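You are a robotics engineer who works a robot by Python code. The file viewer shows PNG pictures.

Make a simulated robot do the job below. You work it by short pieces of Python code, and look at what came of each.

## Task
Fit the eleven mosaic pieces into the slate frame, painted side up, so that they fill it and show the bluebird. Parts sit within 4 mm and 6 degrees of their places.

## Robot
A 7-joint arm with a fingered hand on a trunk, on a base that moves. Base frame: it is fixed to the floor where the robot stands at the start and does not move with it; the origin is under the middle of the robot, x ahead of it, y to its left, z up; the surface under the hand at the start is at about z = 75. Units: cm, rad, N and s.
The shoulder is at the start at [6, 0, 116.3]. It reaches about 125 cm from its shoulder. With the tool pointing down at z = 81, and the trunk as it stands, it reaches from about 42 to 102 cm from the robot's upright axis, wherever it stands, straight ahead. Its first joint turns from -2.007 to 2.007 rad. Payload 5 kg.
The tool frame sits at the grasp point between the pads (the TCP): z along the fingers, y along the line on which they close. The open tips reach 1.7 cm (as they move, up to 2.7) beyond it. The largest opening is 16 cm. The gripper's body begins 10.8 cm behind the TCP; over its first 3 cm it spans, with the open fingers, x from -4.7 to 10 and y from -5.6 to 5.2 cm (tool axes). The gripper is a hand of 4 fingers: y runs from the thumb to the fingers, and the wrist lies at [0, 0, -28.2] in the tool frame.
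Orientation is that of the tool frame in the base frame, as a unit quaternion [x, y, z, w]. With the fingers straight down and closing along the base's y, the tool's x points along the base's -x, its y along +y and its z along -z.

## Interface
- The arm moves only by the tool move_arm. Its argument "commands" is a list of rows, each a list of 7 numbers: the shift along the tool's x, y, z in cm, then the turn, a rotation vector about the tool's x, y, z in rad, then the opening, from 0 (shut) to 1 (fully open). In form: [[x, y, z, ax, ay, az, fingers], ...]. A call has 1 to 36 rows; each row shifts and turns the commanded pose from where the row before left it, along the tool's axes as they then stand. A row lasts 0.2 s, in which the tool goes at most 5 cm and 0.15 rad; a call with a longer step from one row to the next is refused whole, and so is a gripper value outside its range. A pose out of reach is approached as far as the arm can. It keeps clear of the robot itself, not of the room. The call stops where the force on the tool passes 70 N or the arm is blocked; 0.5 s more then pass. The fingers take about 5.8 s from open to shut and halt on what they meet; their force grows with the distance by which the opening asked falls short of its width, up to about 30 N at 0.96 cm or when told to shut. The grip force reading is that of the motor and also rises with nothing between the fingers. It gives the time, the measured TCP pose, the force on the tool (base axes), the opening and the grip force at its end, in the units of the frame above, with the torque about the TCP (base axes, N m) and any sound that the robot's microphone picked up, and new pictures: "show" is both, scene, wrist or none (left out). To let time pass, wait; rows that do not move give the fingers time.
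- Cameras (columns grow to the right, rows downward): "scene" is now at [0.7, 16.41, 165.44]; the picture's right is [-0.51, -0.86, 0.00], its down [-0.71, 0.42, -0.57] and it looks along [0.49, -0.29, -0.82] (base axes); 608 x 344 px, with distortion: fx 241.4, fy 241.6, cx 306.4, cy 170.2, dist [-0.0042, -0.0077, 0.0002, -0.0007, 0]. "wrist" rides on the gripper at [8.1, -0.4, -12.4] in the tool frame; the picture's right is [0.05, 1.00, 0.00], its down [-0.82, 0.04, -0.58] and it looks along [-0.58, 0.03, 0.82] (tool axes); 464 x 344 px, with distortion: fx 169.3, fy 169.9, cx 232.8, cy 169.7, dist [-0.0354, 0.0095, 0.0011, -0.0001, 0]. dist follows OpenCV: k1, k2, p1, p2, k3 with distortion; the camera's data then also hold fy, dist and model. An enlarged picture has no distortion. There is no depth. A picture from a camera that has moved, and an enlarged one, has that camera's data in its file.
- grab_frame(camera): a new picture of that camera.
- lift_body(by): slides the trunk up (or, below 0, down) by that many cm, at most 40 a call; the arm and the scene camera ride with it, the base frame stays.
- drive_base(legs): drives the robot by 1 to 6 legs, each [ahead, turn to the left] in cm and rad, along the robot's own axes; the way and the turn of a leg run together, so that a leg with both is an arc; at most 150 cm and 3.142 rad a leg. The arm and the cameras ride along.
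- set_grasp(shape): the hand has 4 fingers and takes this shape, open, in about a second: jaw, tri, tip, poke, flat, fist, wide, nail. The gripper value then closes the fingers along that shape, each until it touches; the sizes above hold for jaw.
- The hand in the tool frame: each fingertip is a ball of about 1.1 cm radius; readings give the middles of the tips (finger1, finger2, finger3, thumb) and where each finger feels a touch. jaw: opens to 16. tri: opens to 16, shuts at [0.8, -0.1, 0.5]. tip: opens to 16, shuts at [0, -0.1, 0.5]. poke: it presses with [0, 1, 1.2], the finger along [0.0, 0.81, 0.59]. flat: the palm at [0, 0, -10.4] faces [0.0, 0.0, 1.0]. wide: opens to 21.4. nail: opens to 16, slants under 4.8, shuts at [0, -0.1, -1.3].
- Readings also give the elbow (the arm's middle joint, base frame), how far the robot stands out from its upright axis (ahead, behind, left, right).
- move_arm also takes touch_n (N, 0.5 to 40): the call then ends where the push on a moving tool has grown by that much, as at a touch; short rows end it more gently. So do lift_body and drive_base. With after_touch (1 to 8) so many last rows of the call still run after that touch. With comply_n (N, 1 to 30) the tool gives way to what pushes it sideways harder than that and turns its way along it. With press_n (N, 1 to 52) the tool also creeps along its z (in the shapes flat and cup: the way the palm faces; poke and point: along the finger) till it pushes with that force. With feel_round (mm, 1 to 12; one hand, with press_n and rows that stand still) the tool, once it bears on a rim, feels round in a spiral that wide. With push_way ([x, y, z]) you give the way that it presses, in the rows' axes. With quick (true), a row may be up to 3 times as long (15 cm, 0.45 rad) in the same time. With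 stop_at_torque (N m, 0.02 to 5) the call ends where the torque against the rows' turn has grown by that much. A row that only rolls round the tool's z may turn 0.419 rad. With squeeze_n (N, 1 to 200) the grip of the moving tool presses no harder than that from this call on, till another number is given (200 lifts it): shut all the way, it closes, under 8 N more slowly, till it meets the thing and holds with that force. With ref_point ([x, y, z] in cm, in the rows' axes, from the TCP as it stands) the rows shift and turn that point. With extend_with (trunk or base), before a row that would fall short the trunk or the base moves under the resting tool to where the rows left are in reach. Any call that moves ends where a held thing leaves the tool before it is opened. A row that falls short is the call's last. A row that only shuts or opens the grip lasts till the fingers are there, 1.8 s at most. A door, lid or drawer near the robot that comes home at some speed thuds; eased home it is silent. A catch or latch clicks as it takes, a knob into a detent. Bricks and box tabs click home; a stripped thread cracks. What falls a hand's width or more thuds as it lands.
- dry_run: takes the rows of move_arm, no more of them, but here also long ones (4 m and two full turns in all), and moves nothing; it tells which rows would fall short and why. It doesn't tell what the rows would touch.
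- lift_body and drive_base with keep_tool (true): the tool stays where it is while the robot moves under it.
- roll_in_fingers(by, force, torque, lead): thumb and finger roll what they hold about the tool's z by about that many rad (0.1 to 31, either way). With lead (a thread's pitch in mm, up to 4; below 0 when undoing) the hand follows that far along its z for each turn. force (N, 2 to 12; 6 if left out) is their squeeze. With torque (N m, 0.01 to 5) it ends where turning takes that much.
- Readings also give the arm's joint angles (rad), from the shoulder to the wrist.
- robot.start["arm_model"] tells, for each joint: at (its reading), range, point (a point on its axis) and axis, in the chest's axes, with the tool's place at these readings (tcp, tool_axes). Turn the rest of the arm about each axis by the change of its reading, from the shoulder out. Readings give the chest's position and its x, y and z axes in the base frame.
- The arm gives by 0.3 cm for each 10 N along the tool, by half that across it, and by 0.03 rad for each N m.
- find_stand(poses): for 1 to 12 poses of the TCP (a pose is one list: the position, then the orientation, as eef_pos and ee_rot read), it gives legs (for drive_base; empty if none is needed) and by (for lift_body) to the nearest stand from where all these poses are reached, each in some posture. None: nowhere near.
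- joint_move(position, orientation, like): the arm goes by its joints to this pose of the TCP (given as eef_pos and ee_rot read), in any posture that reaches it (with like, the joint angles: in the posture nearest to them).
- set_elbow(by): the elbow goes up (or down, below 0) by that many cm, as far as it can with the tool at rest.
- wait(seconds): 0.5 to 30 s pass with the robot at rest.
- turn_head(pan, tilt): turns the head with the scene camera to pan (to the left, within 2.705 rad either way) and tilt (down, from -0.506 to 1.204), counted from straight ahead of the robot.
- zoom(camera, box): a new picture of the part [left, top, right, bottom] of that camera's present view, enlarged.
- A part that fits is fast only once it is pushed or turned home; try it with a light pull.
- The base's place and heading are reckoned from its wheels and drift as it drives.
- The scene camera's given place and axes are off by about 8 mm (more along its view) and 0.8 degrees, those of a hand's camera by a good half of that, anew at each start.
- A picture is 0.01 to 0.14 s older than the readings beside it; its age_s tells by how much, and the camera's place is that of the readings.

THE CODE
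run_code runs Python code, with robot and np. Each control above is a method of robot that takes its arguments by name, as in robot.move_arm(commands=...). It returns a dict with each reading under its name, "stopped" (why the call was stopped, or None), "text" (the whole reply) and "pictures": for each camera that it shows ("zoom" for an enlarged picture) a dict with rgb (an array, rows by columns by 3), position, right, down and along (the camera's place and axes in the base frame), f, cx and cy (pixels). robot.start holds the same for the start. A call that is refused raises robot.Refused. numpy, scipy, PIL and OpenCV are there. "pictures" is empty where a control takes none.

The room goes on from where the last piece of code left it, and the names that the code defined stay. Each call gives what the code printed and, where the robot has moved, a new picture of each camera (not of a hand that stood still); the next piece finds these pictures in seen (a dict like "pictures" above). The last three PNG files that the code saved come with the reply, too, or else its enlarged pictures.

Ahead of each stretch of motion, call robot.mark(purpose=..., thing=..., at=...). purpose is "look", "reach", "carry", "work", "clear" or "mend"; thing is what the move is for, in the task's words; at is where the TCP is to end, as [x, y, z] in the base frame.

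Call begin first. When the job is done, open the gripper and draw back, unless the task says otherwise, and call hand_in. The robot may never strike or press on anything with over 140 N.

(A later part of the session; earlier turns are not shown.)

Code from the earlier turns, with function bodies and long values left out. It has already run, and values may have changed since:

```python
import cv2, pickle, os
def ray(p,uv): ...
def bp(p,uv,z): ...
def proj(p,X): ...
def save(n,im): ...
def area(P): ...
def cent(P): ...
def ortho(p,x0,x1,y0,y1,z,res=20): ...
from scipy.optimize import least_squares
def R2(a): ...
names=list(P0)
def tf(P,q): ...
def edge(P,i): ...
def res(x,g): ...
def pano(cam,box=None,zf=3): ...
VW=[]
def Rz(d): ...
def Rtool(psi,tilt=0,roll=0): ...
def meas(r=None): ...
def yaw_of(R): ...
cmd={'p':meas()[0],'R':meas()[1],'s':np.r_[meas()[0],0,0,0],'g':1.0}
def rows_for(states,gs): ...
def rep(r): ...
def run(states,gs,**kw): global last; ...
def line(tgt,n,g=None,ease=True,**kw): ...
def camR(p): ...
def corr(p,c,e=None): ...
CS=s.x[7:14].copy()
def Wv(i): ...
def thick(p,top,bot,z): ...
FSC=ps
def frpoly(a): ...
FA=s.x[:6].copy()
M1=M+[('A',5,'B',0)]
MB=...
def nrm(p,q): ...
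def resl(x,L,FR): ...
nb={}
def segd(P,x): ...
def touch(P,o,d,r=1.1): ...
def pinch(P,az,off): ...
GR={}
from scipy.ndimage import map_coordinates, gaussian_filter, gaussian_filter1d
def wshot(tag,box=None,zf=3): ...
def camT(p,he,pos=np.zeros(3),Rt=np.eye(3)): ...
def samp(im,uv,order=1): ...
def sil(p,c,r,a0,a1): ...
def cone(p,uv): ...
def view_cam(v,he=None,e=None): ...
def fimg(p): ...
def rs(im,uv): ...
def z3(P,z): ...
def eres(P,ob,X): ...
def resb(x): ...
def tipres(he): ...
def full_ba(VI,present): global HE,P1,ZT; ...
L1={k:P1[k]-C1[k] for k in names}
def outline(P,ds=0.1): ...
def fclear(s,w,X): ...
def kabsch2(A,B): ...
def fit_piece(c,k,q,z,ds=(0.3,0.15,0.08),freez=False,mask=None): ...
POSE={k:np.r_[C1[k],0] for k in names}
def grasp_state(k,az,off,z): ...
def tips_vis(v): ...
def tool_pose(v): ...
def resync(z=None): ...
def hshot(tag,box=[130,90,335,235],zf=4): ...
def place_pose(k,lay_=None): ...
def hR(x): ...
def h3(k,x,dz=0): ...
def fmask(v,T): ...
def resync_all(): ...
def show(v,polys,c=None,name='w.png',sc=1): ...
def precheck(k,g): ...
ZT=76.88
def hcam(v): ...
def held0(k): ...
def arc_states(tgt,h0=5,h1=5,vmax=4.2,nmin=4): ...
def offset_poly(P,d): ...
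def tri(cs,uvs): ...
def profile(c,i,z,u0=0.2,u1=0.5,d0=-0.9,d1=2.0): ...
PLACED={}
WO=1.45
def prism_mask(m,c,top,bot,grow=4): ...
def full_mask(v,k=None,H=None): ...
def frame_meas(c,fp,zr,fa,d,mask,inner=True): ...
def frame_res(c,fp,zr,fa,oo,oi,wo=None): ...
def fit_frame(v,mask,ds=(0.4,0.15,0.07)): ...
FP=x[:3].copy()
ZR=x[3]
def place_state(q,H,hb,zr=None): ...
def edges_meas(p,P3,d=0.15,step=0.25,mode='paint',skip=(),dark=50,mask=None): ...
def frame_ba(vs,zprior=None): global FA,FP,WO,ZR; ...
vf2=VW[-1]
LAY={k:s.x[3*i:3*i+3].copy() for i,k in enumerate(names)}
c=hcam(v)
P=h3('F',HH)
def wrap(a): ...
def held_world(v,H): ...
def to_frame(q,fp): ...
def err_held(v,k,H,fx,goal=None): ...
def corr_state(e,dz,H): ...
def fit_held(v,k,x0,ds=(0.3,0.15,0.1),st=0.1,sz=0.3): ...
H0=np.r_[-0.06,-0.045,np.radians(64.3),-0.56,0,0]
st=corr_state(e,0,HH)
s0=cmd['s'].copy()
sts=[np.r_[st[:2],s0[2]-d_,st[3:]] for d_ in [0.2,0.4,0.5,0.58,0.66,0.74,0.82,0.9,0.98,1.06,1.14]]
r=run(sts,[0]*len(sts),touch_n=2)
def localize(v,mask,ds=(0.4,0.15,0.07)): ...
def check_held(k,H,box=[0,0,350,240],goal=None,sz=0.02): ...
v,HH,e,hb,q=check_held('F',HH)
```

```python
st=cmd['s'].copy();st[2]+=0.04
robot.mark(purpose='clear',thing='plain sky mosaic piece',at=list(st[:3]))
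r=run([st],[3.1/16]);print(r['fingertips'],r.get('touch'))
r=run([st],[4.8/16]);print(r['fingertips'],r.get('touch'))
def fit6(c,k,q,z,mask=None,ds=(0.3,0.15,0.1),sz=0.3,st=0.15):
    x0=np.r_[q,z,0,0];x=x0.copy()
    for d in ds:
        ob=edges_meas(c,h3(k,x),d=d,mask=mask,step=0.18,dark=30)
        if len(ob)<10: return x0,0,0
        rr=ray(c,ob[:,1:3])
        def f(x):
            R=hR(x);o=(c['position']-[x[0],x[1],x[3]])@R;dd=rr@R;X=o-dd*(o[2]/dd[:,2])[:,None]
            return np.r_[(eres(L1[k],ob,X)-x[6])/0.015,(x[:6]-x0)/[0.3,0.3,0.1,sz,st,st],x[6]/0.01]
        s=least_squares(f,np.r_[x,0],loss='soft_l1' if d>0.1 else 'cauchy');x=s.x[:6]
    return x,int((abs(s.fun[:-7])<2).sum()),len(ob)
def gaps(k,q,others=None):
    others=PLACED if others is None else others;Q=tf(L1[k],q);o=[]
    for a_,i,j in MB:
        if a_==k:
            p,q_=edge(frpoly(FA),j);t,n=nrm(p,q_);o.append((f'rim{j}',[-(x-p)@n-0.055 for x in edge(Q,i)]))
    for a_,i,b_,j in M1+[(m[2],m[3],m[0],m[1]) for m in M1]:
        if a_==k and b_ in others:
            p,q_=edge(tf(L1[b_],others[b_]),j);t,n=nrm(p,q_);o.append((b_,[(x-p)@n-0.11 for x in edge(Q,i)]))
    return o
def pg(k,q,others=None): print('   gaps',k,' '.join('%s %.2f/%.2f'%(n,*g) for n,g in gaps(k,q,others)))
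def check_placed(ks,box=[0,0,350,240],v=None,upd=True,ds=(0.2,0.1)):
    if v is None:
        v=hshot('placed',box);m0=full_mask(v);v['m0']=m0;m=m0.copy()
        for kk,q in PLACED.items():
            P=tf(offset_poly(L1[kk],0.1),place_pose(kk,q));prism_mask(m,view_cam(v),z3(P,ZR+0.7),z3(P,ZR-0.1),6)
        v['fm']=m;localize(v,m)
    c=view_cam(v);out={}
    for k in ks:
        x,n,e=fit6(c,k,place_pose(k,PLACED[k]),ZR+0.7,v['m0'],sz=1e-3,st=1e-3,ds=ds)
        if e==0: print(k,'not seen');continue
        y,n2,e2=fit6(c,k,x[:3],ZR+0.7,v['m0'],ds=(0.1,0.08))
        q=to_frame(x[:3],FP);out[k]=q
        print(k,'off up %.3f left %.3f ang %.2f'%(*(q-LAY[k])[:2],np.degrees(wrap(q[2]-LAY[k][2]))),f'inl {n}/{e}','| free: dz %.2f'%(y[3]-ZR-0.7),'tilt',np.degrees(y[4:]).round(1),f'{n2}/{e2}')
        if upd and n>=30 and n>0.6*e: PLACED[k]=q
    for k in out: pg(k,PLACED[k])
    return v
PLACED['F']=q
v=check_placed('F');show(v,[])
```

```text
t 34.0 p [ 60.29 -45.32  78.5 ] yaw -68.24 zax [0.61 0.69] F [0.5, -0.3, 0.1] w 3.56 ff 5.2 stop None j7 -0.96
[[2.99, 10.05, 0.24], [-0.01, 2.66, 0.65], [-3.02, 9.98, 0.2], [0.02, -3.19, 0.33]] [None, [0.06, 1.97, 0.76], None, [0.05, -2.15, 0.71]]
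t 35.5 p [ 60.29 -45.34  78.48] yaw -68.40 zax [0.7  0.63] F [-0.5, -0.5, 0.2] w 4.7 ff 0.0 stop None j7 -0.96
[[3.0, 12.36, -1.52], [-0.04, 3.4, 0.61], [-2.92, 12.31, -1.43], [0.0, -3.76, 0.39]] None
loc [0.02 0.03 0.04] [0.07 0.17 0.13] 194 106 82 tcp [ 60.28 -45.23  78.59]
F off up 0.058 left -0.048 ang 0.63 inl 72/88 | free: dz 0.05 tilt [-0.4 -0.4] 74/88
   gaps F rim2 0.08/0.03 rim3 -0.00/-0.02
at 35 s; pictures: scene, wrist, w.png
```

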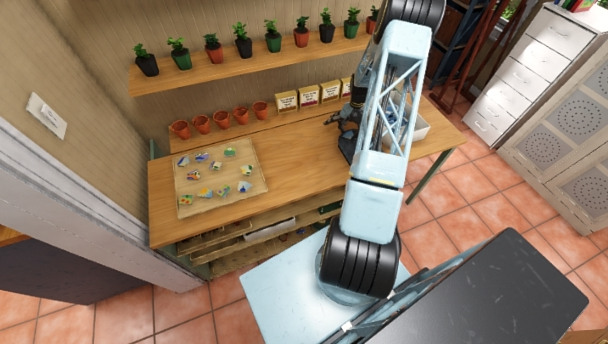

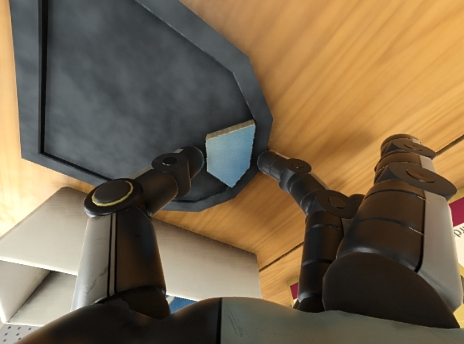

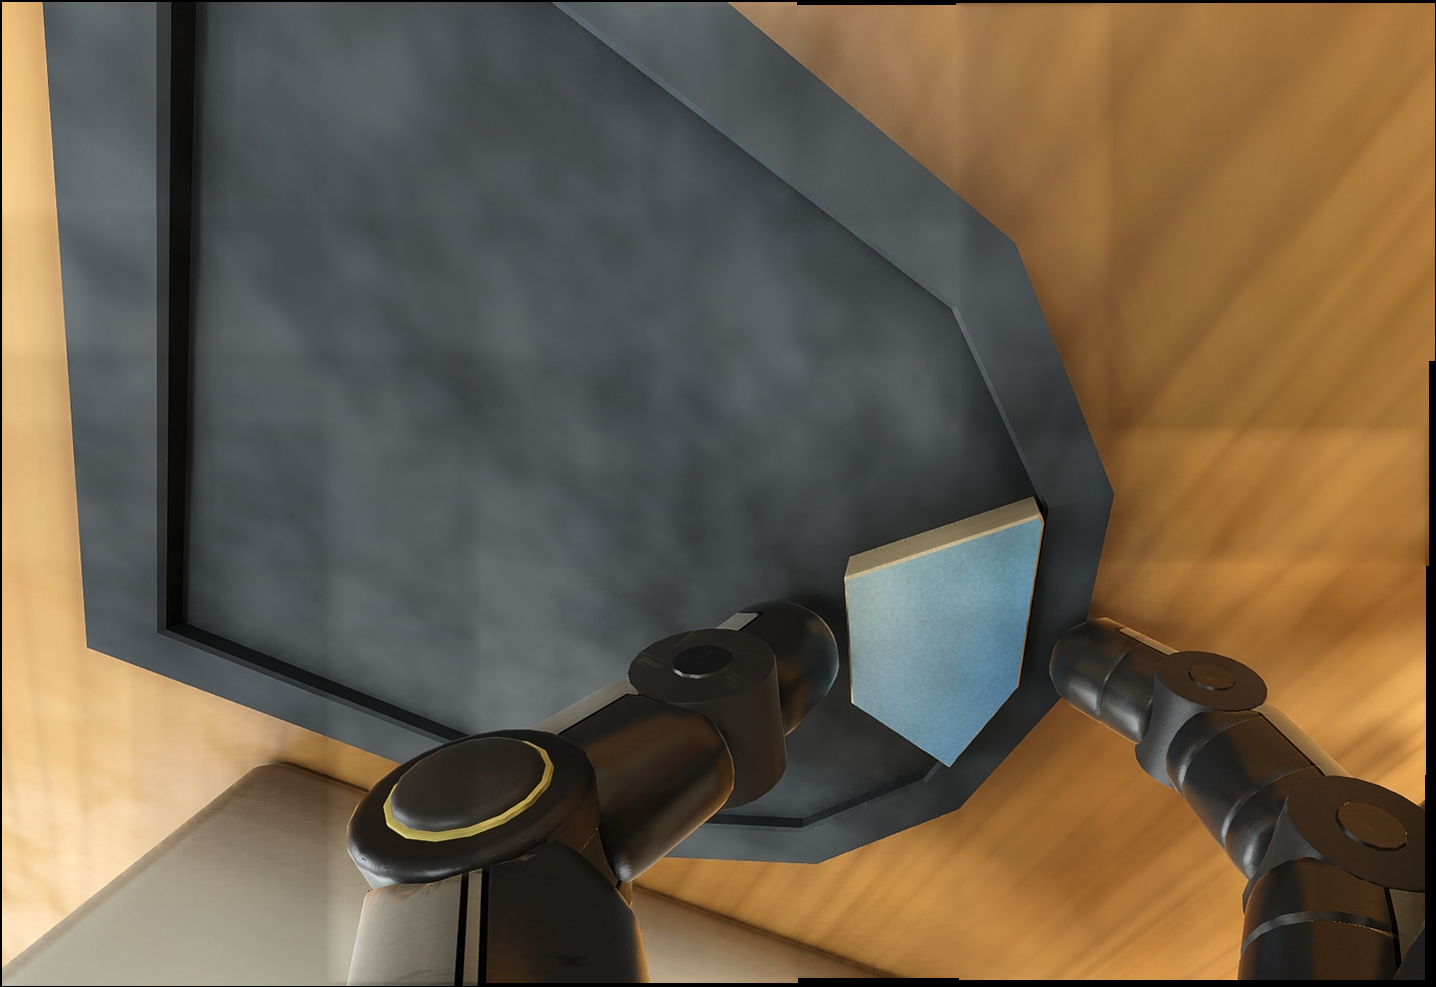

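```python
print('tray corner',tri([view_cam(VW[i]) for i in (0,1,3,4)],[(1112,128),(345,190),(386,648),(285,718)]),tri([view_cam(VW[i]) for i in (0,1,3,4)],[(949,747),(705,806),(1044,958),(1047,1049)]))
print(bp(view_cam(VW[0]),[(1853,338)],76.4),bp(view_cam(VW[3]),[(1877,362)],76.4))
TR=np.array([[52.4,3.0],[58.0,38.3],[89.3,33.5],[83.8,-1.8]])
def filled(P,ds=0.25):
    lo,hi=P.min(0),P.max(0);G=np.array([(a,b) for a in np.arange(lo[0],hi[0],ds) for b in np.arange(lo[1],hi[1],ds)])
    ins=np.all([(G-edge(P,i)[0])@nrm(*edge(P,i))[1]<0 for i in range(len(P))],0);return np.vstack([G[ins],outline(P)])
def sclear(s,X):
    Y=(X-s[:3])@Rtool(*s[3:])
    return min(np.linalg.norm(Y-[x_,y_,z_],axis=1).min() for x_ in (3,-3) for y_,z_ in [(12,-1.1),(11,-0.4),(10.5,-0.05),(10,0.24),(9.7,0.4)])-1.15
def tray_report(k,az,off,rem):
    st,g=grasp_state(k,az,off,77.4);st[5]=-1
    ob={kk:z3(filled(tf(L1[kk],POSE[kk])),ZT) for kk in rem if kk!=k};ob['rim']=z3(np.vstack([outline(offset_poly(TR,d)) for d in (-0.4,0,0.4)]),76.45)
    f={kk:fclear(st,g['w']+1.3,X).min() for kk,X in ob.items()};s_={kk:sclear(st,X) for kk,X in ob.items()}
    return {kk:round(float(x),2) for kk,x in f.items() if x<0.4},{kk:round(float(x),2) for kk,x in s_.items() if x<0.3}
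rem=[k for k in names if k!='F']
for k in rem:
    rot=np.degrees(wrap(LAY[k][2]+FP[2]))
    for g in GR[k][:3]:
        if g['a']>22 or g['com']>0.5: continue
        for fl in (0,-180):
            az=g['az']+fl
            print(k,[nb[k,i] for i in (g['e'] if fl==0 else g['e'][::-1])],'a %.0f'%g['a'],'az %.0f off %.2f'%(az,g['off']*(1 if fl==0 else -1)),'psi %.0f -> %.0f (fingers to %.0f)'%(az-90,az-90+rot,np.degrees(wrap(np.radians(az+rot)))),*tray_report(k,az,g['off']*(1 if fl==0 else -1),rem))
```

```text
tray corner (array([52.26,  3.15, 75.89]), [np.float64(1.9), np.float64(3.9), np.float64(0.4), np.float64(2.3)]) (array([84.09, -1.84, 76.09]), [np.float64(0.3), np.float64(0.6), np.float64(0.5), np.float64(0.9)])
[[57.75 38.27 76.4 ]] [[89.52 33.88 76.4 ]]
A ['G', 'K'] a 3 az 146 off 0.00 psi 56 -> 163 (fingers to -107) {'rim': -0.73} {}
A ['K', 'G'] a 3 az -34 off -0.00 psi -124 -> -17 (fingers to 73) {'rim': -0.6} {}
A ['D', 'I'] a 14 az 34 off 0.30 psi -56 -> 51 (fingers to 141) {'rim': 0.07} {}
A ['I', 'D'] a 14 az -146 off -0.30 psi -236 -> -129 (fingers to -39) {'rim': -0.21} {'D': -0.86}
A ['B', 'F'] a 9 az 104 off 0.15 psi 14 -> 121 (fingers to -149) {'B': -0.27, 'rim': -0.58} {}
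A ['F', 'B'] a 9 az -76 off -0.15 psi -166 -> -59 (fingers to 31) {'B': 0.04, 'rim': -0.76} {'B': -0.85}
B ['D', 'rim'] a 8 az 82 off -0.15 psi -8 -> -16 (fingers to 74) {'A': -0.4} {'A': -0.04, 'rim': 0.01}
B ['rim', 'D'] a 8 az -98 off 0.15 psi -188 -> -196 (fingers to -106) {'A': -0.73} {'C': -0.85, 'rim': -0.21}
B ['J', 'G'] a 11 az 178 off 0.15 psi 88 -> 80 (fingers to 170) {'rim': -0.75} {'D': -0.53, 'E': -0.7}
B ['G', 'J'] a 11 az -2 off -0.15 psi -92 -> -100 (fingers to -10) {'rim': -0.6} {}
B ['C', 'rim'] a 17 az 106 off 0.60 psi 16 -> 8 (fingers to 98) {} {'A': -0.69, 'D': -0.72}
B ['rim', 'C'] a 17 az -74 off -0.60 psi -164 -> -172 (fingers to -82) {} {'C': -0.69}
C ['J', 'H'] a 7 az 62 off -0.15 psi -28 -> -191 (fingers to -101) {} {'B': -0.82, 'rim': -0.42}
C ['H', 'J'] a 7 az -118 off 0.15 psi -208 -> -371 (fingers to 79) {} {'rim': -0.43}
C ['D', 'rim'] a 8 az 158 off 0.15 psi 68 -> -95 (fingers to -5) {'rim': -0.13} {}
C ['rim', 'D'] a 8 az -22 off -0.15 psi -112 -> -275 (fingers to 175) {'rim': 0.18} {}
D ['B', 'E'] a 10 az 76 off -0.15 psi -14 -> -192 (fingers to -102) {} {}
D ['E', 'B'] a 10 az -104 off 0.15 psi -194 -> -372 (fingers to 78) {} {'E': -0.84}
D ['A', 'C'] a 16 az 164 off -0.30 psi 74 -> -104 (fingers to -14) {} {'H': -0.85, 'I': -0.83}
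D ['C', 'A'] a 16 az -16 off 0.30 psi -106 -> -284 (fingers to 166) {} {'A': -0.85, 'B': -0.86}
E ['D', 'rim'] a 4 az 142 off 0.00 psi 52 -> 175 (fingers to -95) {} {}
E ['rim', 'D'] a 4 az -38 off -0.00 psi -128 -> -5 (fingers to 85) {} {'C': -0.84, 'rim': -0.06}
E ['H', 'K'] a 5 az 46 off 0.00 psi -44 -> 79 (fingers to 169) {} {'B': -0.84}
E ['K', 'H'] a 5 az -134 off -0.00 psi -224 -> -101 (fingers to -11) {} {}
G ['A', 'rim'] a 5 az 144 off -0.15 psi 54 -> -14 (fingers to 76) {'K': 0.34} {'J': 0.08, 'K': -0.84}
G ['rim', 'A'] a 5 az -36 off 0.15 psi -126 -> -194 (fingers to -104) {'K': 0.01} {'rim': -0.13}
G ['I', 'B'] a 21 az 68 off 0.30 psi -22 -> -90 (fingers to 0) {'rim': 0.13} {'E': 0.29}
G ['B', 'I'] a 21 az -112 off -0.30 psi -202 -> -270 (fingers to -180) {} {}
H ['rim', 'E'] a 1 az 150 off 0.00 psi 60 -> 83 (fingers to 173) {} {}
H ['E', 'rim'] a 1 az -30 off -0.00 psi -120 -> -97 (fingers to -7) {'rim': 0.28} {'D': -0.58}
H ['rim', 'C'] a 4 az 62 off 0.00 psi -28 -> -5 (fingers to 85) {'I': 0.2, 'rim': -0.57} {}
H ['C', 'rim'] a 4 az -118 off -0.00 psi -208 -> -185 (fingers to -95) {'rim': -0.64} {'I': -0.85, 'J': 0.28, 'rim': -0.11}
I ['rim', 'A'] a 8 az 136 off 0.15 psi 46 -> 225 (fingers to -45) {} {'rim': -0.2}
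I ['A', 'rim'] a 8 az -44 off -0.15 psi -134 -> 45 (fingers to 135) {} {'E': 0.13}
J ['rim', 'B'] a 5 az 32 off -0.15 psi -58 -> 85 (fingers to 175) {} {}
J ['B', 'rim'] a 5 az -148 off 0.15 psi -238 -> -95 (fingers to -5) {} {'rim': -0.43}
J ['rim', 'C'] a 6 az 112 off 0.15 psi 22 -> 165 (fingers to -105) {} {}
J ['C', 'rim'] a 6 az -68 off -0.15 psi -158 -> -15 (fingers to 75) {} {'K': 0.13}
K ['A', 'rim'] a 1 az 150 off -0.45 psi 60 -> 170 (fingers to -100) {'G': -0.01, 'rim': -0.21} {}
K ['rim', 'A'] a 1 az -30 off 0.45 psi -120 -> -10 (fingers to 80) {'G': 0.33, 'rim': -0.5} {'G': -0.86}
K ['D', 'rim'] a 9 az 114 off -0.45 psi 24 -> 134 (fingers to -136) {} {'J': 0.13}
K ['rim', 'D'] a 9 az -66 off 0.45 psi -156 -> -46 (fingers to 44) {} {'G': -0.7, 'rim': -0.43}
K ['A', 'rim'] a 13 az 136 off 0.30 psi 46 -> 156 (fingers to -114) {'G': 0.03, 'rim': -0.1} {}
K ['rim', 'A'] a 13 az -44 off -0.30 psi -134 -> -24 (fingers to 66) {'G': 0.37, 'rim': -0.39} {'G': -0.85, 'rim': -0.35}
at 35 s; pictures: none, as the robot has not moved
```

```python
def strip(c,a,b,z,u0,u1,d0=-2,d1=2,res=100,n_=120):
    t,n=nrm(a,b);ds=np.arange(d0,d1,1/res);us=np.linspace(u0,u1,n_)
    X=a+us[:,None,None]*(b-a)+ds[None,:,None]*n
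    im=rs(c['rgb'],proj(c,z3(X.reshape(-1,2),z)).reshape(n_,-1,2)).copy()
    cv2.putText(im,'tan %.2f'%(((a-c['position'][:2])@n)/(c['position'][2]-z)),(3,15),0,0.5,(0,0,0),1)
    for d in np.arange(d0,d1,0.5): im[-6:,int((d-d0)*res)]=[255,0,0]
    return im
cols=[]
for i,u0,u1 in [(0,.06,.2),(3,.5,.7),(2,.85,.95),(1,.6,.8)]:
    cols.append(np.vstack([strip(view_cam(VW[vi]),*edge(TR,i),75.7,u0,u1) for vi in (0,1,3,4,6)]))
save('t.png',np.hstack(cols))
```

```text
at 35 s; pictures: t.png
```

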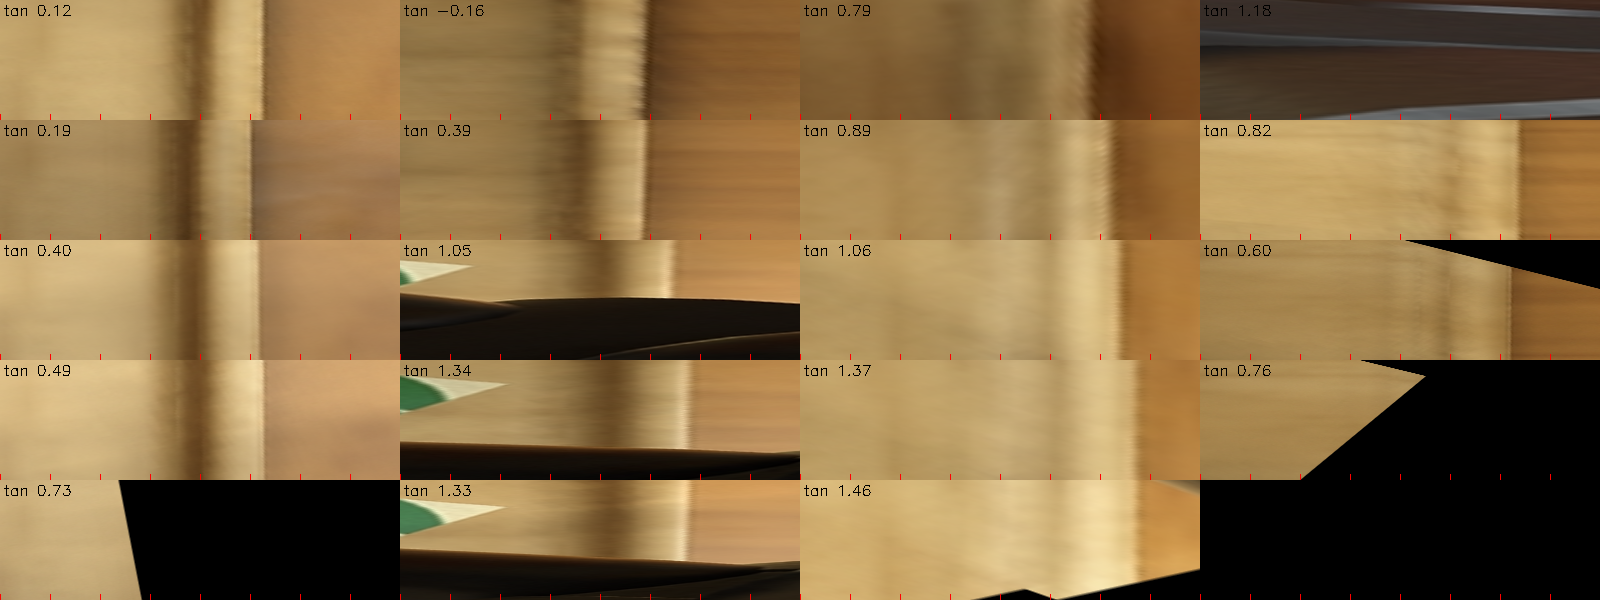

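```python
TR=np.array([[52.45,3.1],[58.1,38.55],[89.35,33.75],[83.8,-1.7]])
def tray_report(k,az,off,rem,extra=1.1):
    st,g=grasp_state(k,az,off,77.4);st[5]=-1
    ob={kk:z3(filled(tf(L1[kk],POSE[kk])),ZT) for kk in rem if kk!=k};ob['rim']=z3(np.vstack([outline(offset_poly(TR,d)) for d in (0,0.25,0.5)]),76.22)
    f={kk:fclear(st,g['w']+extra,X).min() for kk,X in ob.items()};s_={kk:sclear(st,X) for kk,X in ob.items()}
    print(k,az,off,[nb[k,i] for i in g['e']],'w %.2f a %.0f com %.2f m %.2f skew %.0f'%(g['w'],g['a'],g['com'],g['m'],g['skew']),{kk:round(float(x),2) for kk,x in f.items() if x<0.4},{kk:round(float(x),2) for kk,x in s_.items() if x<0.3})
for a_ in [('I',-44,-0.15),('I',-47,-0.15),('K',114,-0.45),('K',-30,0.45),('H',62,0),('A',34,0.3),('A',-34,0),('B',82,-0.15),('B',-2,-0.15),('C',158,0.15),('C',-22,-0.15),('G',144,-0.15)]: tray_report(*a_,rem)
def dry(states):
    cur=cmd['s'].copy();sts=[]
    for t in states:
        t=np.array(t,float);n=max(1,int(np.ceil(abs(t[3]-cur[3])/30)));sts+=[cur+(t-cur)*(i+1)/n for i in range(n)];cur=t
    print(robot.dry_run(commands=rows_for(sts,[cmd['g']]*len(sts)))['text'])
pI=place_pose('I');print(pI)
dry([cmd['s']+[0,0,6,0,0,0],[63.5,26,84,-134,0,-1],[63.5,26,77.4,-134,0,-1],[63.5,26,84,-134,0,-1],[*pI[:2],84,45,0,-1],[*pI[:2],78.5,47,0,-1]])
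```

```text
I -44 -0.15 ['A', 'rim'] w 4.04 a 8 com 0.00 m 1.50 skew 0 {} {'E': 0.13}
I -47 -0.15 ['A', 'rim'] w 4.04 a 12 com 0.00 m 1.45 skew 1 {} {'E': 0.11}
K 114 -0.45 ['D', 'rim'] w 5.07 a 10 com 0.27 m 0.61 skew 0 {} {'J': 0.13}
K -30 0.45 ['rim', 'A'] w 5.10 a 1 com 0.43 m 0.55 skew 0 {'rim': -0.02} {'G': -0.86}
H 62 0 ['rim', 'C'] w 4.72 a 4 com 0.07 m 1.82 skew 0 {'I': 0.24, 'rim': -0.38} {}
A 34 0.3 ['D', 'I'] w 4.11 a 15 com 0.06 m 1.38 skew 1 {} {}
A -34 0 ['K', 'G'] w 5.24 a 6 com 0.04 m 0.74 skew 1 {'rim': -0.38} {}
B 82 -0.15 ['D', 'rim'] w 5.95 a 7 com 0.04 m 1.06 skew 0 {'A': -0.33} {'A': -0.04}
B -2 -0.15 ['G', 'J'] w 4.20 a 12 com 0.04 m 1.86 skew 1 {'rim': -0.14} {}
C 158 0.15 ['D', 'rim'] w 4.87 a 7 com 0.04 m 1.83 skew 1 {'rim': 0.38} {}
C -22 -0.15 ['rim', 'D'] w 4.87 a 7 com 0.04 m 1.83 skew 1 {} {}
G 144 -0.15 ['A', 'rim'] w 4.83 a 5 com 0.06 m 0.91 skew 0 {} {'J': 0.08, 'K': -0.84}
[ 58.75 -50.31   3.12]
every row is in reach
fingertips at the last pose, as now bent (base frame): [[47.7, -44.2, 80.2], [56.3, -48.1, 77.9], [51.9, -39.9, 80.1], [61.5, -52.9, 78.0]]
at 35 s; pictures: scene, wrist
```

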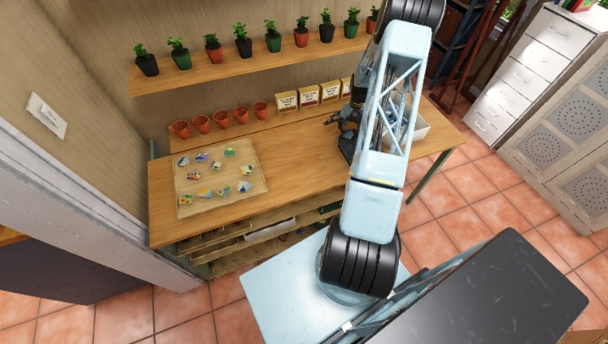

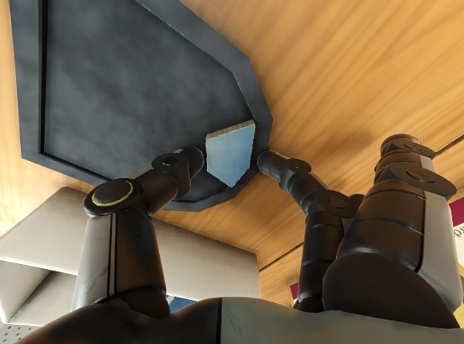

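```python
HP=np.array([(3,12.4,-1.4,1.2),(-3,12.4,-1.4,1.2),(3,10,0.3,1.2),(-3,10,0.3,1.2),(3,8.5,-6,1.7),(-3,8.5,-6,1.7),(0,-6.45,-5.5,1.5),(0,-4.5,-2,1.4),(0,0,-12,6),(8.3,0,-12.6,2),(-7,0,-16,2.5),(0,0,-28.2,6),(3,0,1,1),(-3,0,1,1),(0,3.5,.6,1.1),(0,-3.7,.4,1.3)])
TU=np.array([np.cos(np.radians(-8.9)),np.sin(np.radians(-8.9))]);TV=np.array([-TU[1],TU[0]])
def boxd(X,o,u,v,z):
    Y=np.c_[(X[:,:2]-o)@TU,(X[:,:2]-o)@TV,X[:,2]];lo=np.array([u[0],v[0],z[0]]);hi=np.array([u[1],v[1],z[1]])
    return np.linalg.norm(np.maximum(0,np.maximum(lo-Y,Y-hi)),axis=1)
SHELF=[np.array([92.5,34.0]),(0,22),(-130,0),(106,130)]
def clear_of(states):
    o={'bin':99,'shelf':99};S=[cmd['s']]+list(states)
    for a,b in zip(S[:-1],S[1:]):
        for u in (0.33,0.67,1):
            s=a+(np.array(b)-a)*u;X=HP[:,:3]@Rtool(*s[3:]).T+s[:3]
            o['bin']=min(o['bin'],(boxd(X,np.array([44.1,-58.2]),(0,29.6),(-24,0),(75,83.6))-HP[:,3]).min())
            o['shelf']=min(o['shelf'],(boxd(X,*SHELF)-HP[:,3]).min())
    return {k:round(float(v),1) for k,v in o.items()}
def runlong(sts,gs,**kw):
    for i in range(0,len(sts),36):
        r=run(sts[i:i+36],gs[i:i+36],**kw)
        if r['stopped']: break
    return r
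def up_arc(tgt,up,h0,h1):
    s0=cmd['s'].copy();pre=[s0+[0,0,z_,0,0,0] for z_ in up]
    if pre: cmd['s']=pre[-1]
    try: sts=pre+arc_states(tgt,h0,h1)
    finally: cmd['s']=s0
    return sts
CUR={}
def reach(k,name,az,off,extra=1.1,h0=9,h1=7,tilt=0,roll=-1):
    st,g=grasp_state(k,az,off,80.2);st[4]=tilt;st[5]=roll;CUR.update(k=k,name=name,az=az,off=off,g=g)
    sts=up_arc(st,[0.5,1.5],h0,h1);cl=clear_of(sts);print(len(sts),cl);assert min(cl.values())>0.1
    robot.mark(purpose='reach',thing=name,at=[st[0],st[1],77.4])
    go=(g['w']+extra)/16;n=len(sts)
    runlong(sts,[cmd['g']]*5+[go]*(n-5));return look_piece()
def look_piece():
    k,g=CUR['k'],CUR['g'];v=hshot(k+'_hover',[100,50,365,235]);m=full_mask(v)
    x,n,e=fit6(view_cam(v),k,POSE[k],ZT,m,ds=(0.5,0.25,0.1),sz=0.08,st=1e-3);tp,Rt=tool_pose(v);T=v['T']
    print(k,'seen',x[:2],'th %.1f z %.2f'%(np.degrees(x[2]),x[3]),f'inl {n}/{e}','was',POSE[k],'tips',T[:,1:].ravel())
    CUR.update(x=x,ok=n>=30 and n>0.7*e,tp=tp,yaw=yaw_of(Rt));show(v,[(h3(k,x),(255,0,0))]);return v
v=reach('I','sun mosaic piece',-44,-0.15)
```

```text
23 {'bin': 10.5, 'shelf': 14.1}
t 40.6 p [63.59 25.63 80.25] yaw -133.95 zax [ 0.52 -0.65] F [0.0, 0.5, 0.5] w 5.04 ff 0.1 stop None j7 0.904
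I seen [63.51 26.15] th -0.2 z 76.98 inl 82/83 was [63.49 26.09  0.  ] tips [ 3.62  0.61 -3.8   0.39]
at 41 s; pictures: scene, wrist, w.png
```

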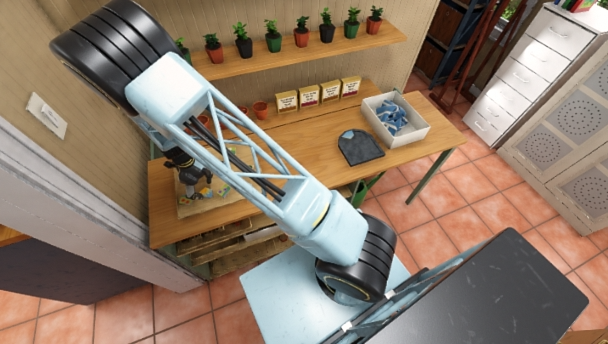

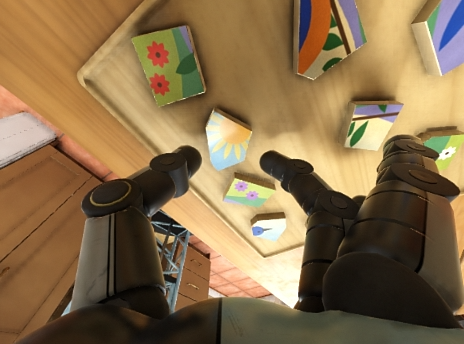

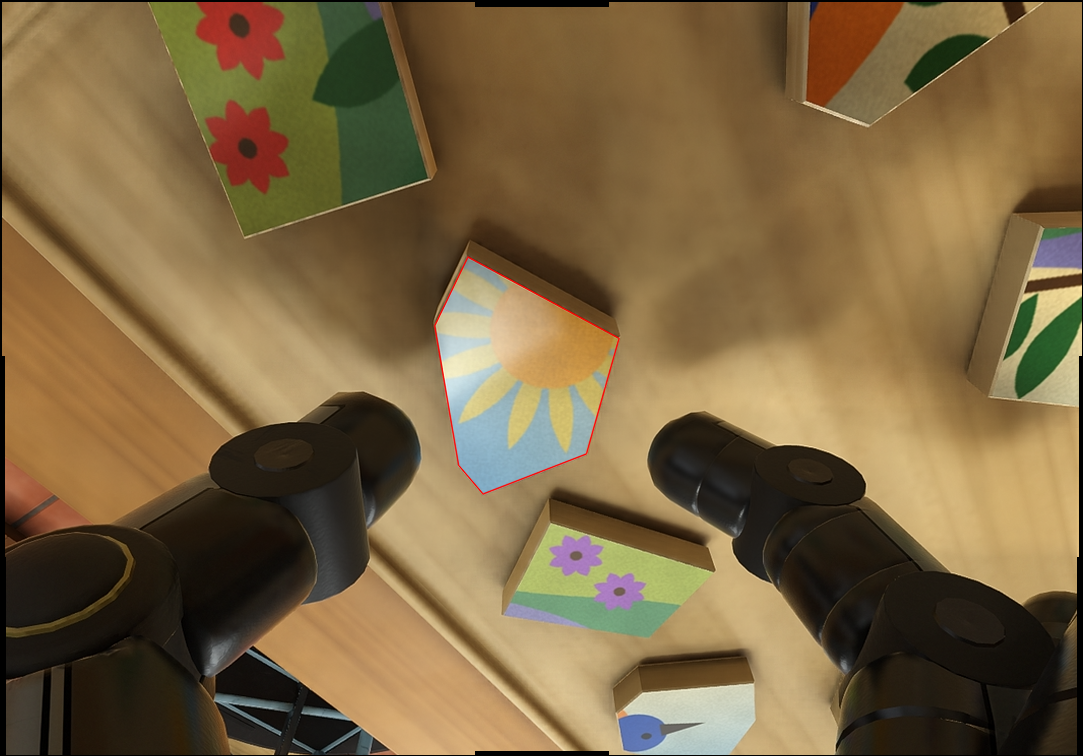

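```python
def descend(ztop=0.47,ymid=-0.08):
    k,x=CUR['k'],CUR['x'];assert CUR['ok']
    g=CUR['g'];a=np.radians(CUR['az'])+x[2];m=tf(g['mid'][None],x[:3])[0]-ymid*np.array([np.cos(a),np.sin(a)])
    st=cmd['s'].copy();st[:3]+=np.r_[m,0.6*x[3]+0.4*ZT+ztop]-CUR['tp'];st[3]+=np.degrees(wrap(a-np.pi/2-np.radians(CUR['yaw'])))
    POSE[k]=x[:3].copy();s0=cmd['s'].copy();sts=[]
    for u,w in zip([0.15,0.45,0.73,0.9,0.97,1],[0.4,0.8,1,1,1,1]):
        s=s0+(st-s0)*w;s[2]=s0[2]+(st[2]-s0[2])*u;sts.append(s)
    r=run(sts,[cmd['g']]*6);print(r.get('touch'))
    v=hshot(k+'_pre');H=held0(k);H[3]=-0.5;H=fit_held(v,k,H,st=0.01,sz=0.1);print('mid',tf(g['mid'][None],H[:3])[0]);CUR['H']=H;return v
def grip(sq=4,dz=0):
    k=CUR['k'];st=cmd['s'].copy();st[2]+=dz
    r=run([st,st],[0,0],squeeze_n=sq);print(r['fingertips'],r.get('touch'))
    assert abs(r['gripper_width']-CUR['g']['w']+0.3)<0.5
    q=place_pose(k);robot.mark(purpose='carry',thing=CUR['name'],at=[q[0],q[1],78.6])
    r=run([st+[0,0,z_,0,0,0] for z_ in [0.4,1.2,2.2,3.0]],[0]*4);print(r['fingertips'],r.get('touch'))
    v=hshot(k+'_lift');H=CUR['H'].copy();H[3]=-0.56;CUR['H']=fit_held(v,k,H,sz=0.05);show(v,[(h3(k,CUR['H']),(255,0,0))],c=hcam(v));return v
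v=descend()
if CUR['H'][3]>-0.6: v=grip(4)
```

```text
t 42.0 p [63.71 25.93 77.58] yaw -133.95 zax [ 0.63 -0.6 ] F [0.6, 0.1, 3.1] w 5.05 ff 0.0 stop None j7 0.894
[None, None, None, [0.17, -4.3, 1.97]]
I held xy [-0.158, -0.326] th 134.04 z -0.525 tilt [ 1.3 -0.7] grow -0.022 inl 79 83
mid [-0.01 -0.17]
t 43.7 p [63.68 25.98 77.6 ] yaw -134.10 zax [ 0.28 -0.38] F [-0.8, 1.7, 3.4] w 3.64 ff 4.3 stop None j7 0.892
[[3.03, 10.92, -0.32], [-0.07, 2.85, 0.63], [-2.98, 11.09, -0.46], [-0.01, -3.31, 0.36]] [None, [0.1, 1.95, 0.74], None, [0.12, -2.86, 1.35]]
t 45.0 p [63.58 25.93 80.42] yaw -133.99 zax [ 0.52 -0.65] F [-0.2, 0.3, -0.7] w 3.57 ff 3.0 stop None j7 0.904
[[2.98, 10.99, -0.42], [0.02, 2.79, 0.75], [-3.04, 10.99, -0.39], [-0.04, -3.23, 0.36]] [None, [0.11, 1.97, 0.74], None, [0.08, -2.13, 0.68]]
I held xy [-0.132, -0.251] th 134.04 z -0.571 tilt [ 1.5 -0.5] grow -0.013 inl 57 60
at 45 s; pictures: scene, wrist, w.png
```

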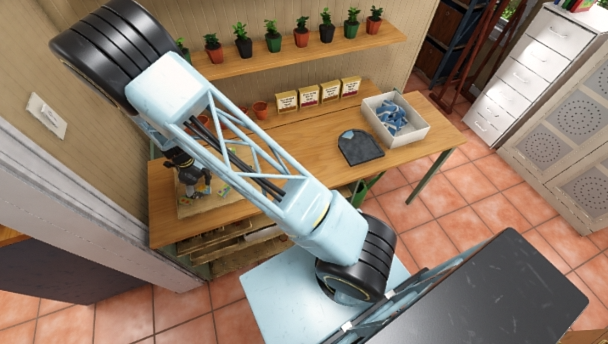

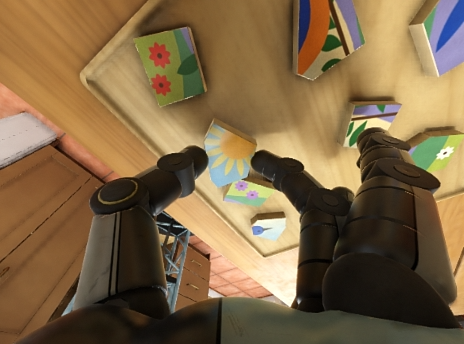

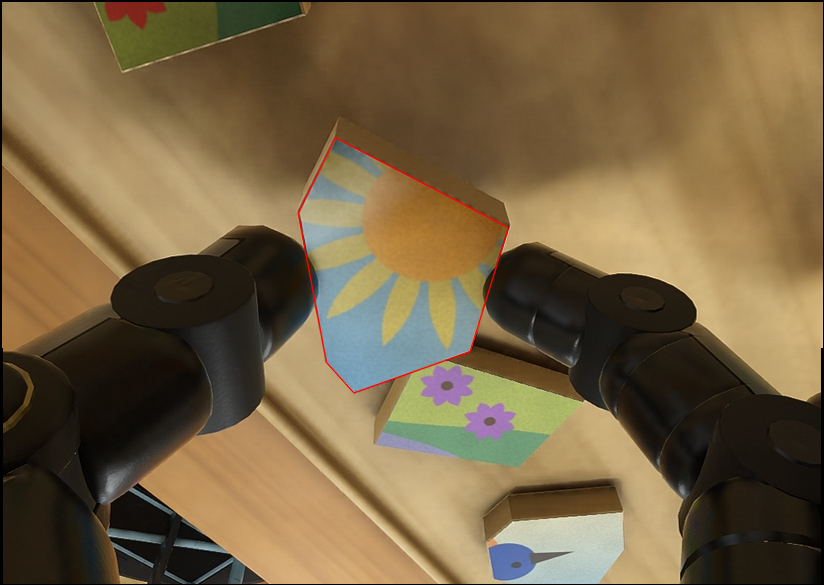

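```python
def carry(psi_near,goal=None,hb=1.75,h0=8,h1=8,droll=0,tilt=None):
    k=CUR['k'];goal=LAY[k].copy() if goal is None else np.array(goal);CUR['goal']=goal
    st=place_state(place_pose(k,goal),CUR['H'],hb);st[3]=psi_near+np.degrees(wrap(np.radians(st[3]-psi_near)));st[5]+=droll
    CUR['H'][4]-=np.radians(droll)
    if tilt is not None: CUR['H'][5]+=np.radians(tilt-st[4]);st[4]=tilt
    sts=arc_states(st+[0,0,0.5,0,0,0],h0,h1)+[st];cl=clear_of(sts);print(len(sts),cl,st);assert min(cl.values())>0.1
    r=runlong(sts,[0]*len(sts));print(r['fingertips'],r.get('touch'));assert not r['stopped']
    return chk(True)
def chk(others=False,box=[0,0,464,260]):
    k=CUR['k'];v,H,e,hb,q=check_held(k,CUR['H'],box,CUR['goal']);CUR.update(H=H,e=e,hb=hb,q=q)
    if others:
        v['m0']=full_mask(v,k,H);check_placed([kk for kk in PLACED if kk in [nb.get((k,i)) for i in range(7)]],v=v,upd=False)
    pg(k,q);show(v,[(z3(tf(frpoly(FA),FP),ZR-0.1),(255,0,0))],sc=0.8);return v
S_=pano('scene',[312,118,413,175],6);save('fr.png',np.hstack([ortho(corr(q_,CS),39,65,-57,-33,76.8,18) for q_ in (FSC[0],S_)]))
goal=LAY['I']+[0.015,-0.02,0];pg('I',goal)
v=carry(45,goal)
```

```text
gaps I rim3 0.06/0.07 rim4 0.04/0.03 rim5 0.04/0.05 F 0.06/0.10
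26 {'bin': 5.1, 'shelf': 13.3} [ 58.68 -50.06  79.85  44.93   0.    -1.  ]
t 50.7 p [ 58.81 -50.32  79.61] yaw 44.67 zax [-0.92  0.74] F [0.1, 0.4, -0.3] w 3.56 ff 3.2 stop None j7 -2.595
[[2.93, 10.76, -0.25], [0.02, 2.79, 0.75], [-3.02, 10.78, -0.19], [-0.04, -3.23, 0.36]] [None, [0.12, 1.99, 0.73], None, [0.12, -2.19, 0.67]]
I held xy [-0.188, -0.3] th 135.62 z -0.568 tilt [ 4.3 -2. ] grow -0.024 inl 53 60
loc [ 0.24  0.14 -0.03] [-0.2   0.66 -0.06] 134 74 65 tcp [ 58.98 -50.05  79.7 ]
I err up 0.253 left 0.037 ang 1.44  bottom over floor 1.61
F off up 0.070 left 0.151 ang 0.39 inl 44/46 | free: dz -0.07 tilt [ 0.4 -0.2] 44/46
   gaps F rim2 0.08/0.03 rim3 -0.00/-0.02
   gaps I rim3 -0.14/-0.16 rim4 -0.10/-0.22 rim5 -0.06/-0.10 F 0.01/-0.03
at 51 s; pictures: scene, wrist, fr.png, w.png
```

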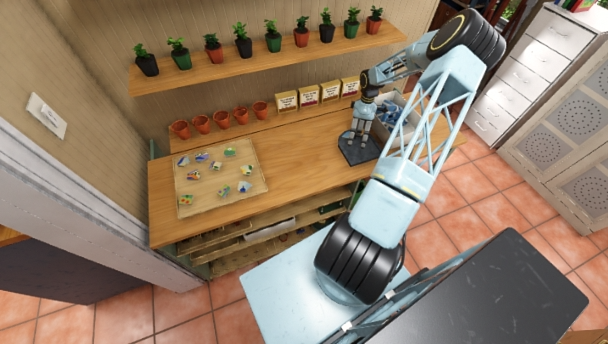

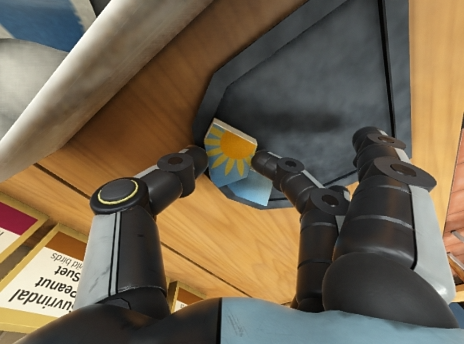

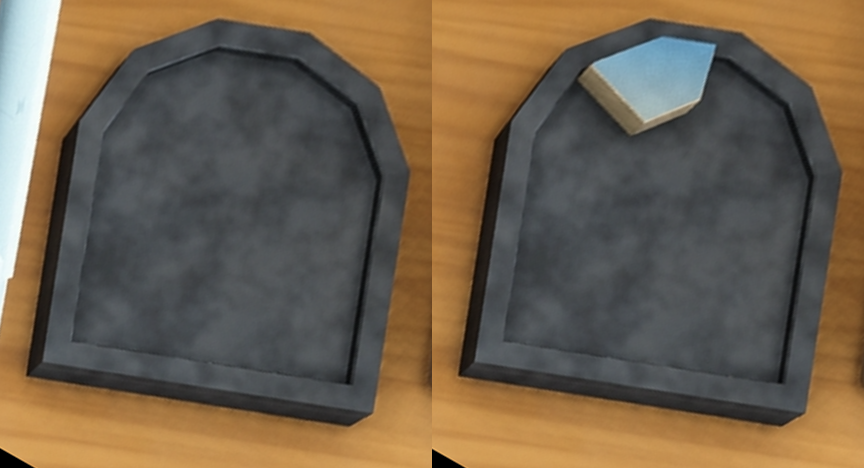

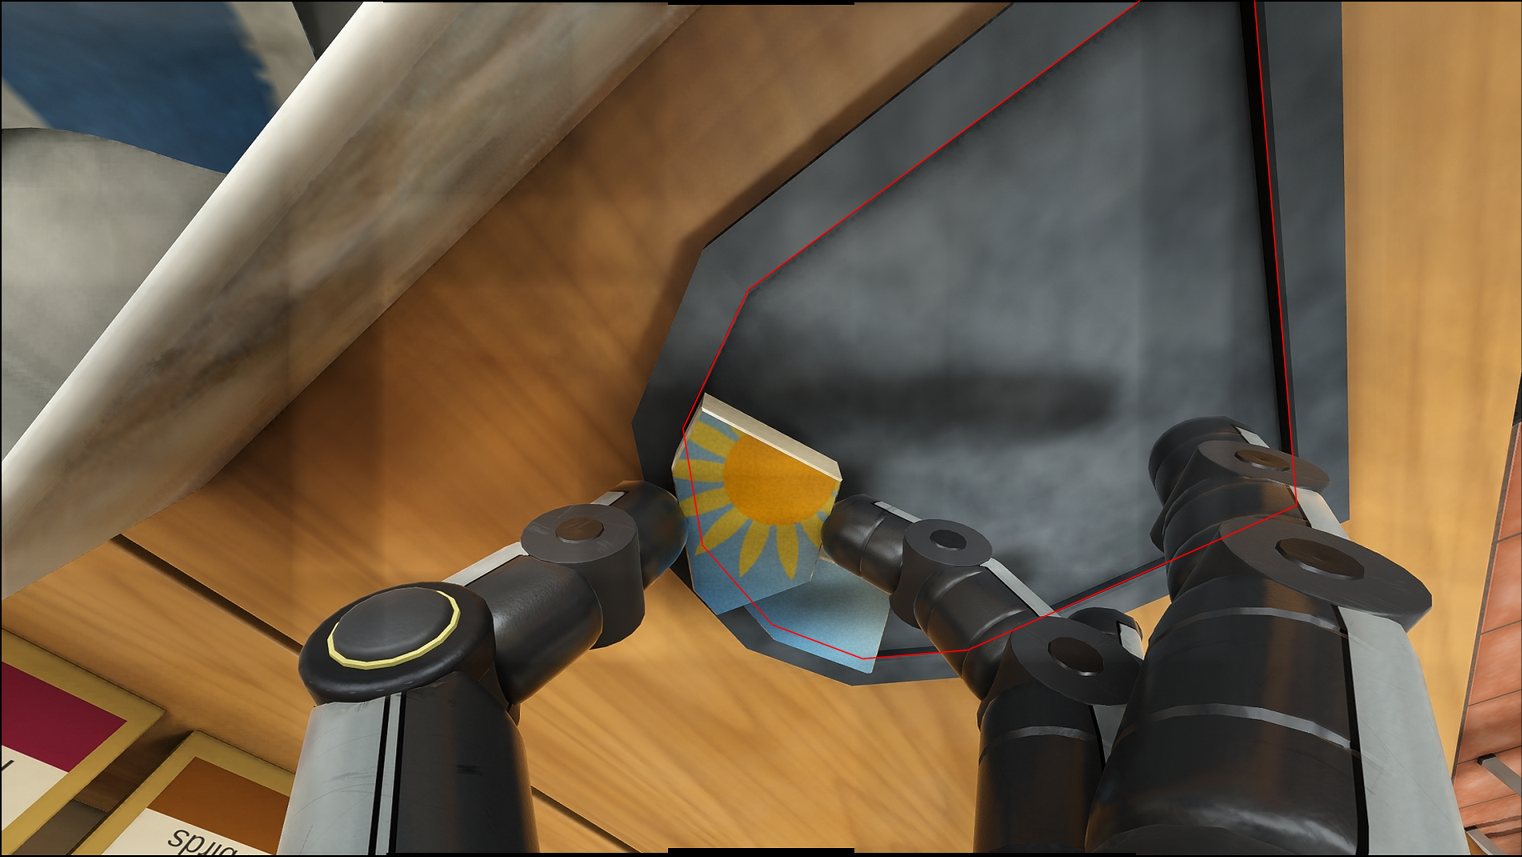

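```python
print([(i,v['tag']) for i,v in enumerate(VW)])
FV=[v for v in VW if 'fm' in v]
def frame_ba2(vs):
    obs=[frame_meas(view_cam(v),FP,ZR,FA,0.1,v['fm']) for v in vs]
    def f(x):
        E=x[11:].reshape(-1,6);r_=[(E[:,:3]/0.1).ravel(),(E[:,3:]/0.005).ravel(),(x[:6]-FA)/0.2]
        for v,e,(oo,oi) in zip(vs,E,obs): r_.append(frame_res(view_cam(v,e=e),x[6:9],x[9],x[:6],oo,oi,x[10])/0.015)
        r_.append([(x[0]-FA[0])/0.005])
        return np.concatenate(r_)
    s=least_squares(f,np.r_[FA,FP,ZR,WO,np.concatenate([v['e'] for v in vs])],loss='cauchy');x=s.x
    print(x[:11].round(3).tolist(),x[11:].reshape(-1,6).round(3).tolist(),np.median(abs(s.fun))*0.015)
    return x,obs
x,obs=frame_ba2(FV)
v=VW[-1];oo,oi=obs[-1];rr=frame_res(view_cam(v),FP,ZR,FA,oo,oi);ii=np.r_[oo[:,0],oi[:,0]+10]
print({int(i):(int((ii==i).sum()),round(float(np.median(rr[ii==i])),3)) for i in np.unique(ii)})
def multi_fit(k,vs,z0):
    q=place_pose(k,PLACED[k]);obs=[]
    for v in vs:
        x,n,e=fit6(view_cam(v),k,q,z0,v['m0'],sz=1e-3,st=1e-3,ds=(0.25,0.1));obs.append(edges_meas(view_cam(v),h3(k,x),d=0.08,mask=v['m0'],step=0.18,dark=30))
    s=least_squares(lambda x:np.concatenate([eres(tf(L1[k],x[:3]),ob,bp(view_cam(v),ob[:,1:3],x[3]))/0.015 for v,ob in zip(vs,obs) if len(ob)]),np.r_[q,z0],loss='cauchy')
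    q=to_frame(s.x[:3],FP);print(k,(q-LAY[k])[:2].round(3).tolist(),np.degrees(wrap(q[2]-LAY[k][2])).round(2),'top-ZR %.3f'%(s.x[3]-ZR),(abs(s.fun)<2).mean());return q,s.x[3]
multi_fit('F',[v for v in FV if 'm0' in v],ZR+0.75)
vc=hshot('I_close',[195,112,272,200],6);show(vc,[(h3('I',CUR['H']),(255,0,0))],c=hcam(vc),sc=2)
```

```text
[(0, 'start'), (1, 'in1'), (2, 'in1b'), (3, 'in2'), (4, 'F_hover'), (5, 'F_hover2'), (6, 'F_low'), (7, 'F_touch'), (8, 'F_grip'), (9, 'F_lift'), (10, 'F_again'), (11, 'F_pre'), (12, 'F_grip'), (13, 'F_lift'), (14, 'F_lift2'), (15, 'F_fr1'), (16, 'F_fr2'), (17, 'F_close'), (18, 'F_chk'), (19, 'placed'), (20, 'I_hover'), (21, 'I_pre'), (22, 'I_lift'), (23, 'I_chk')]
[7.817, 11.711, 5.813, 15.415, 2.198, 17.422, 44.78, -44.896, -0.156, 76.835, 1.451] [[-0.013, -0.023, 0.055, 0.001, 0.002, -0.004], [-0.019, -0.016, -0.035, 0.002, 0.005, 0.001], [0.007, -0.022, -0.046, 0.002, 0.002, 0.001], [-0.017, 0.009, 0.053, 0.001, 0.003, 0.002], [0.195, 0.123, -0.015, -0.004, 0.012, -0.001]] 0.0005538439531007633
{0: (1, -0.01), 1: (10, -0.0), 2: (11, -0.0), 3: (6, -0.002), 4: (4, -0.003), 5: (5, -0.05), 7: (35, 0.005), 11: (7, 0.015), 15: (7, -0.045), 16: (23, 0.005), 17: (28, -0.01)}
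F [0.026, 0.009] 0.47 top-ZR 0.816 0.9328358208955224
at 51 s; pictures: w.png
```

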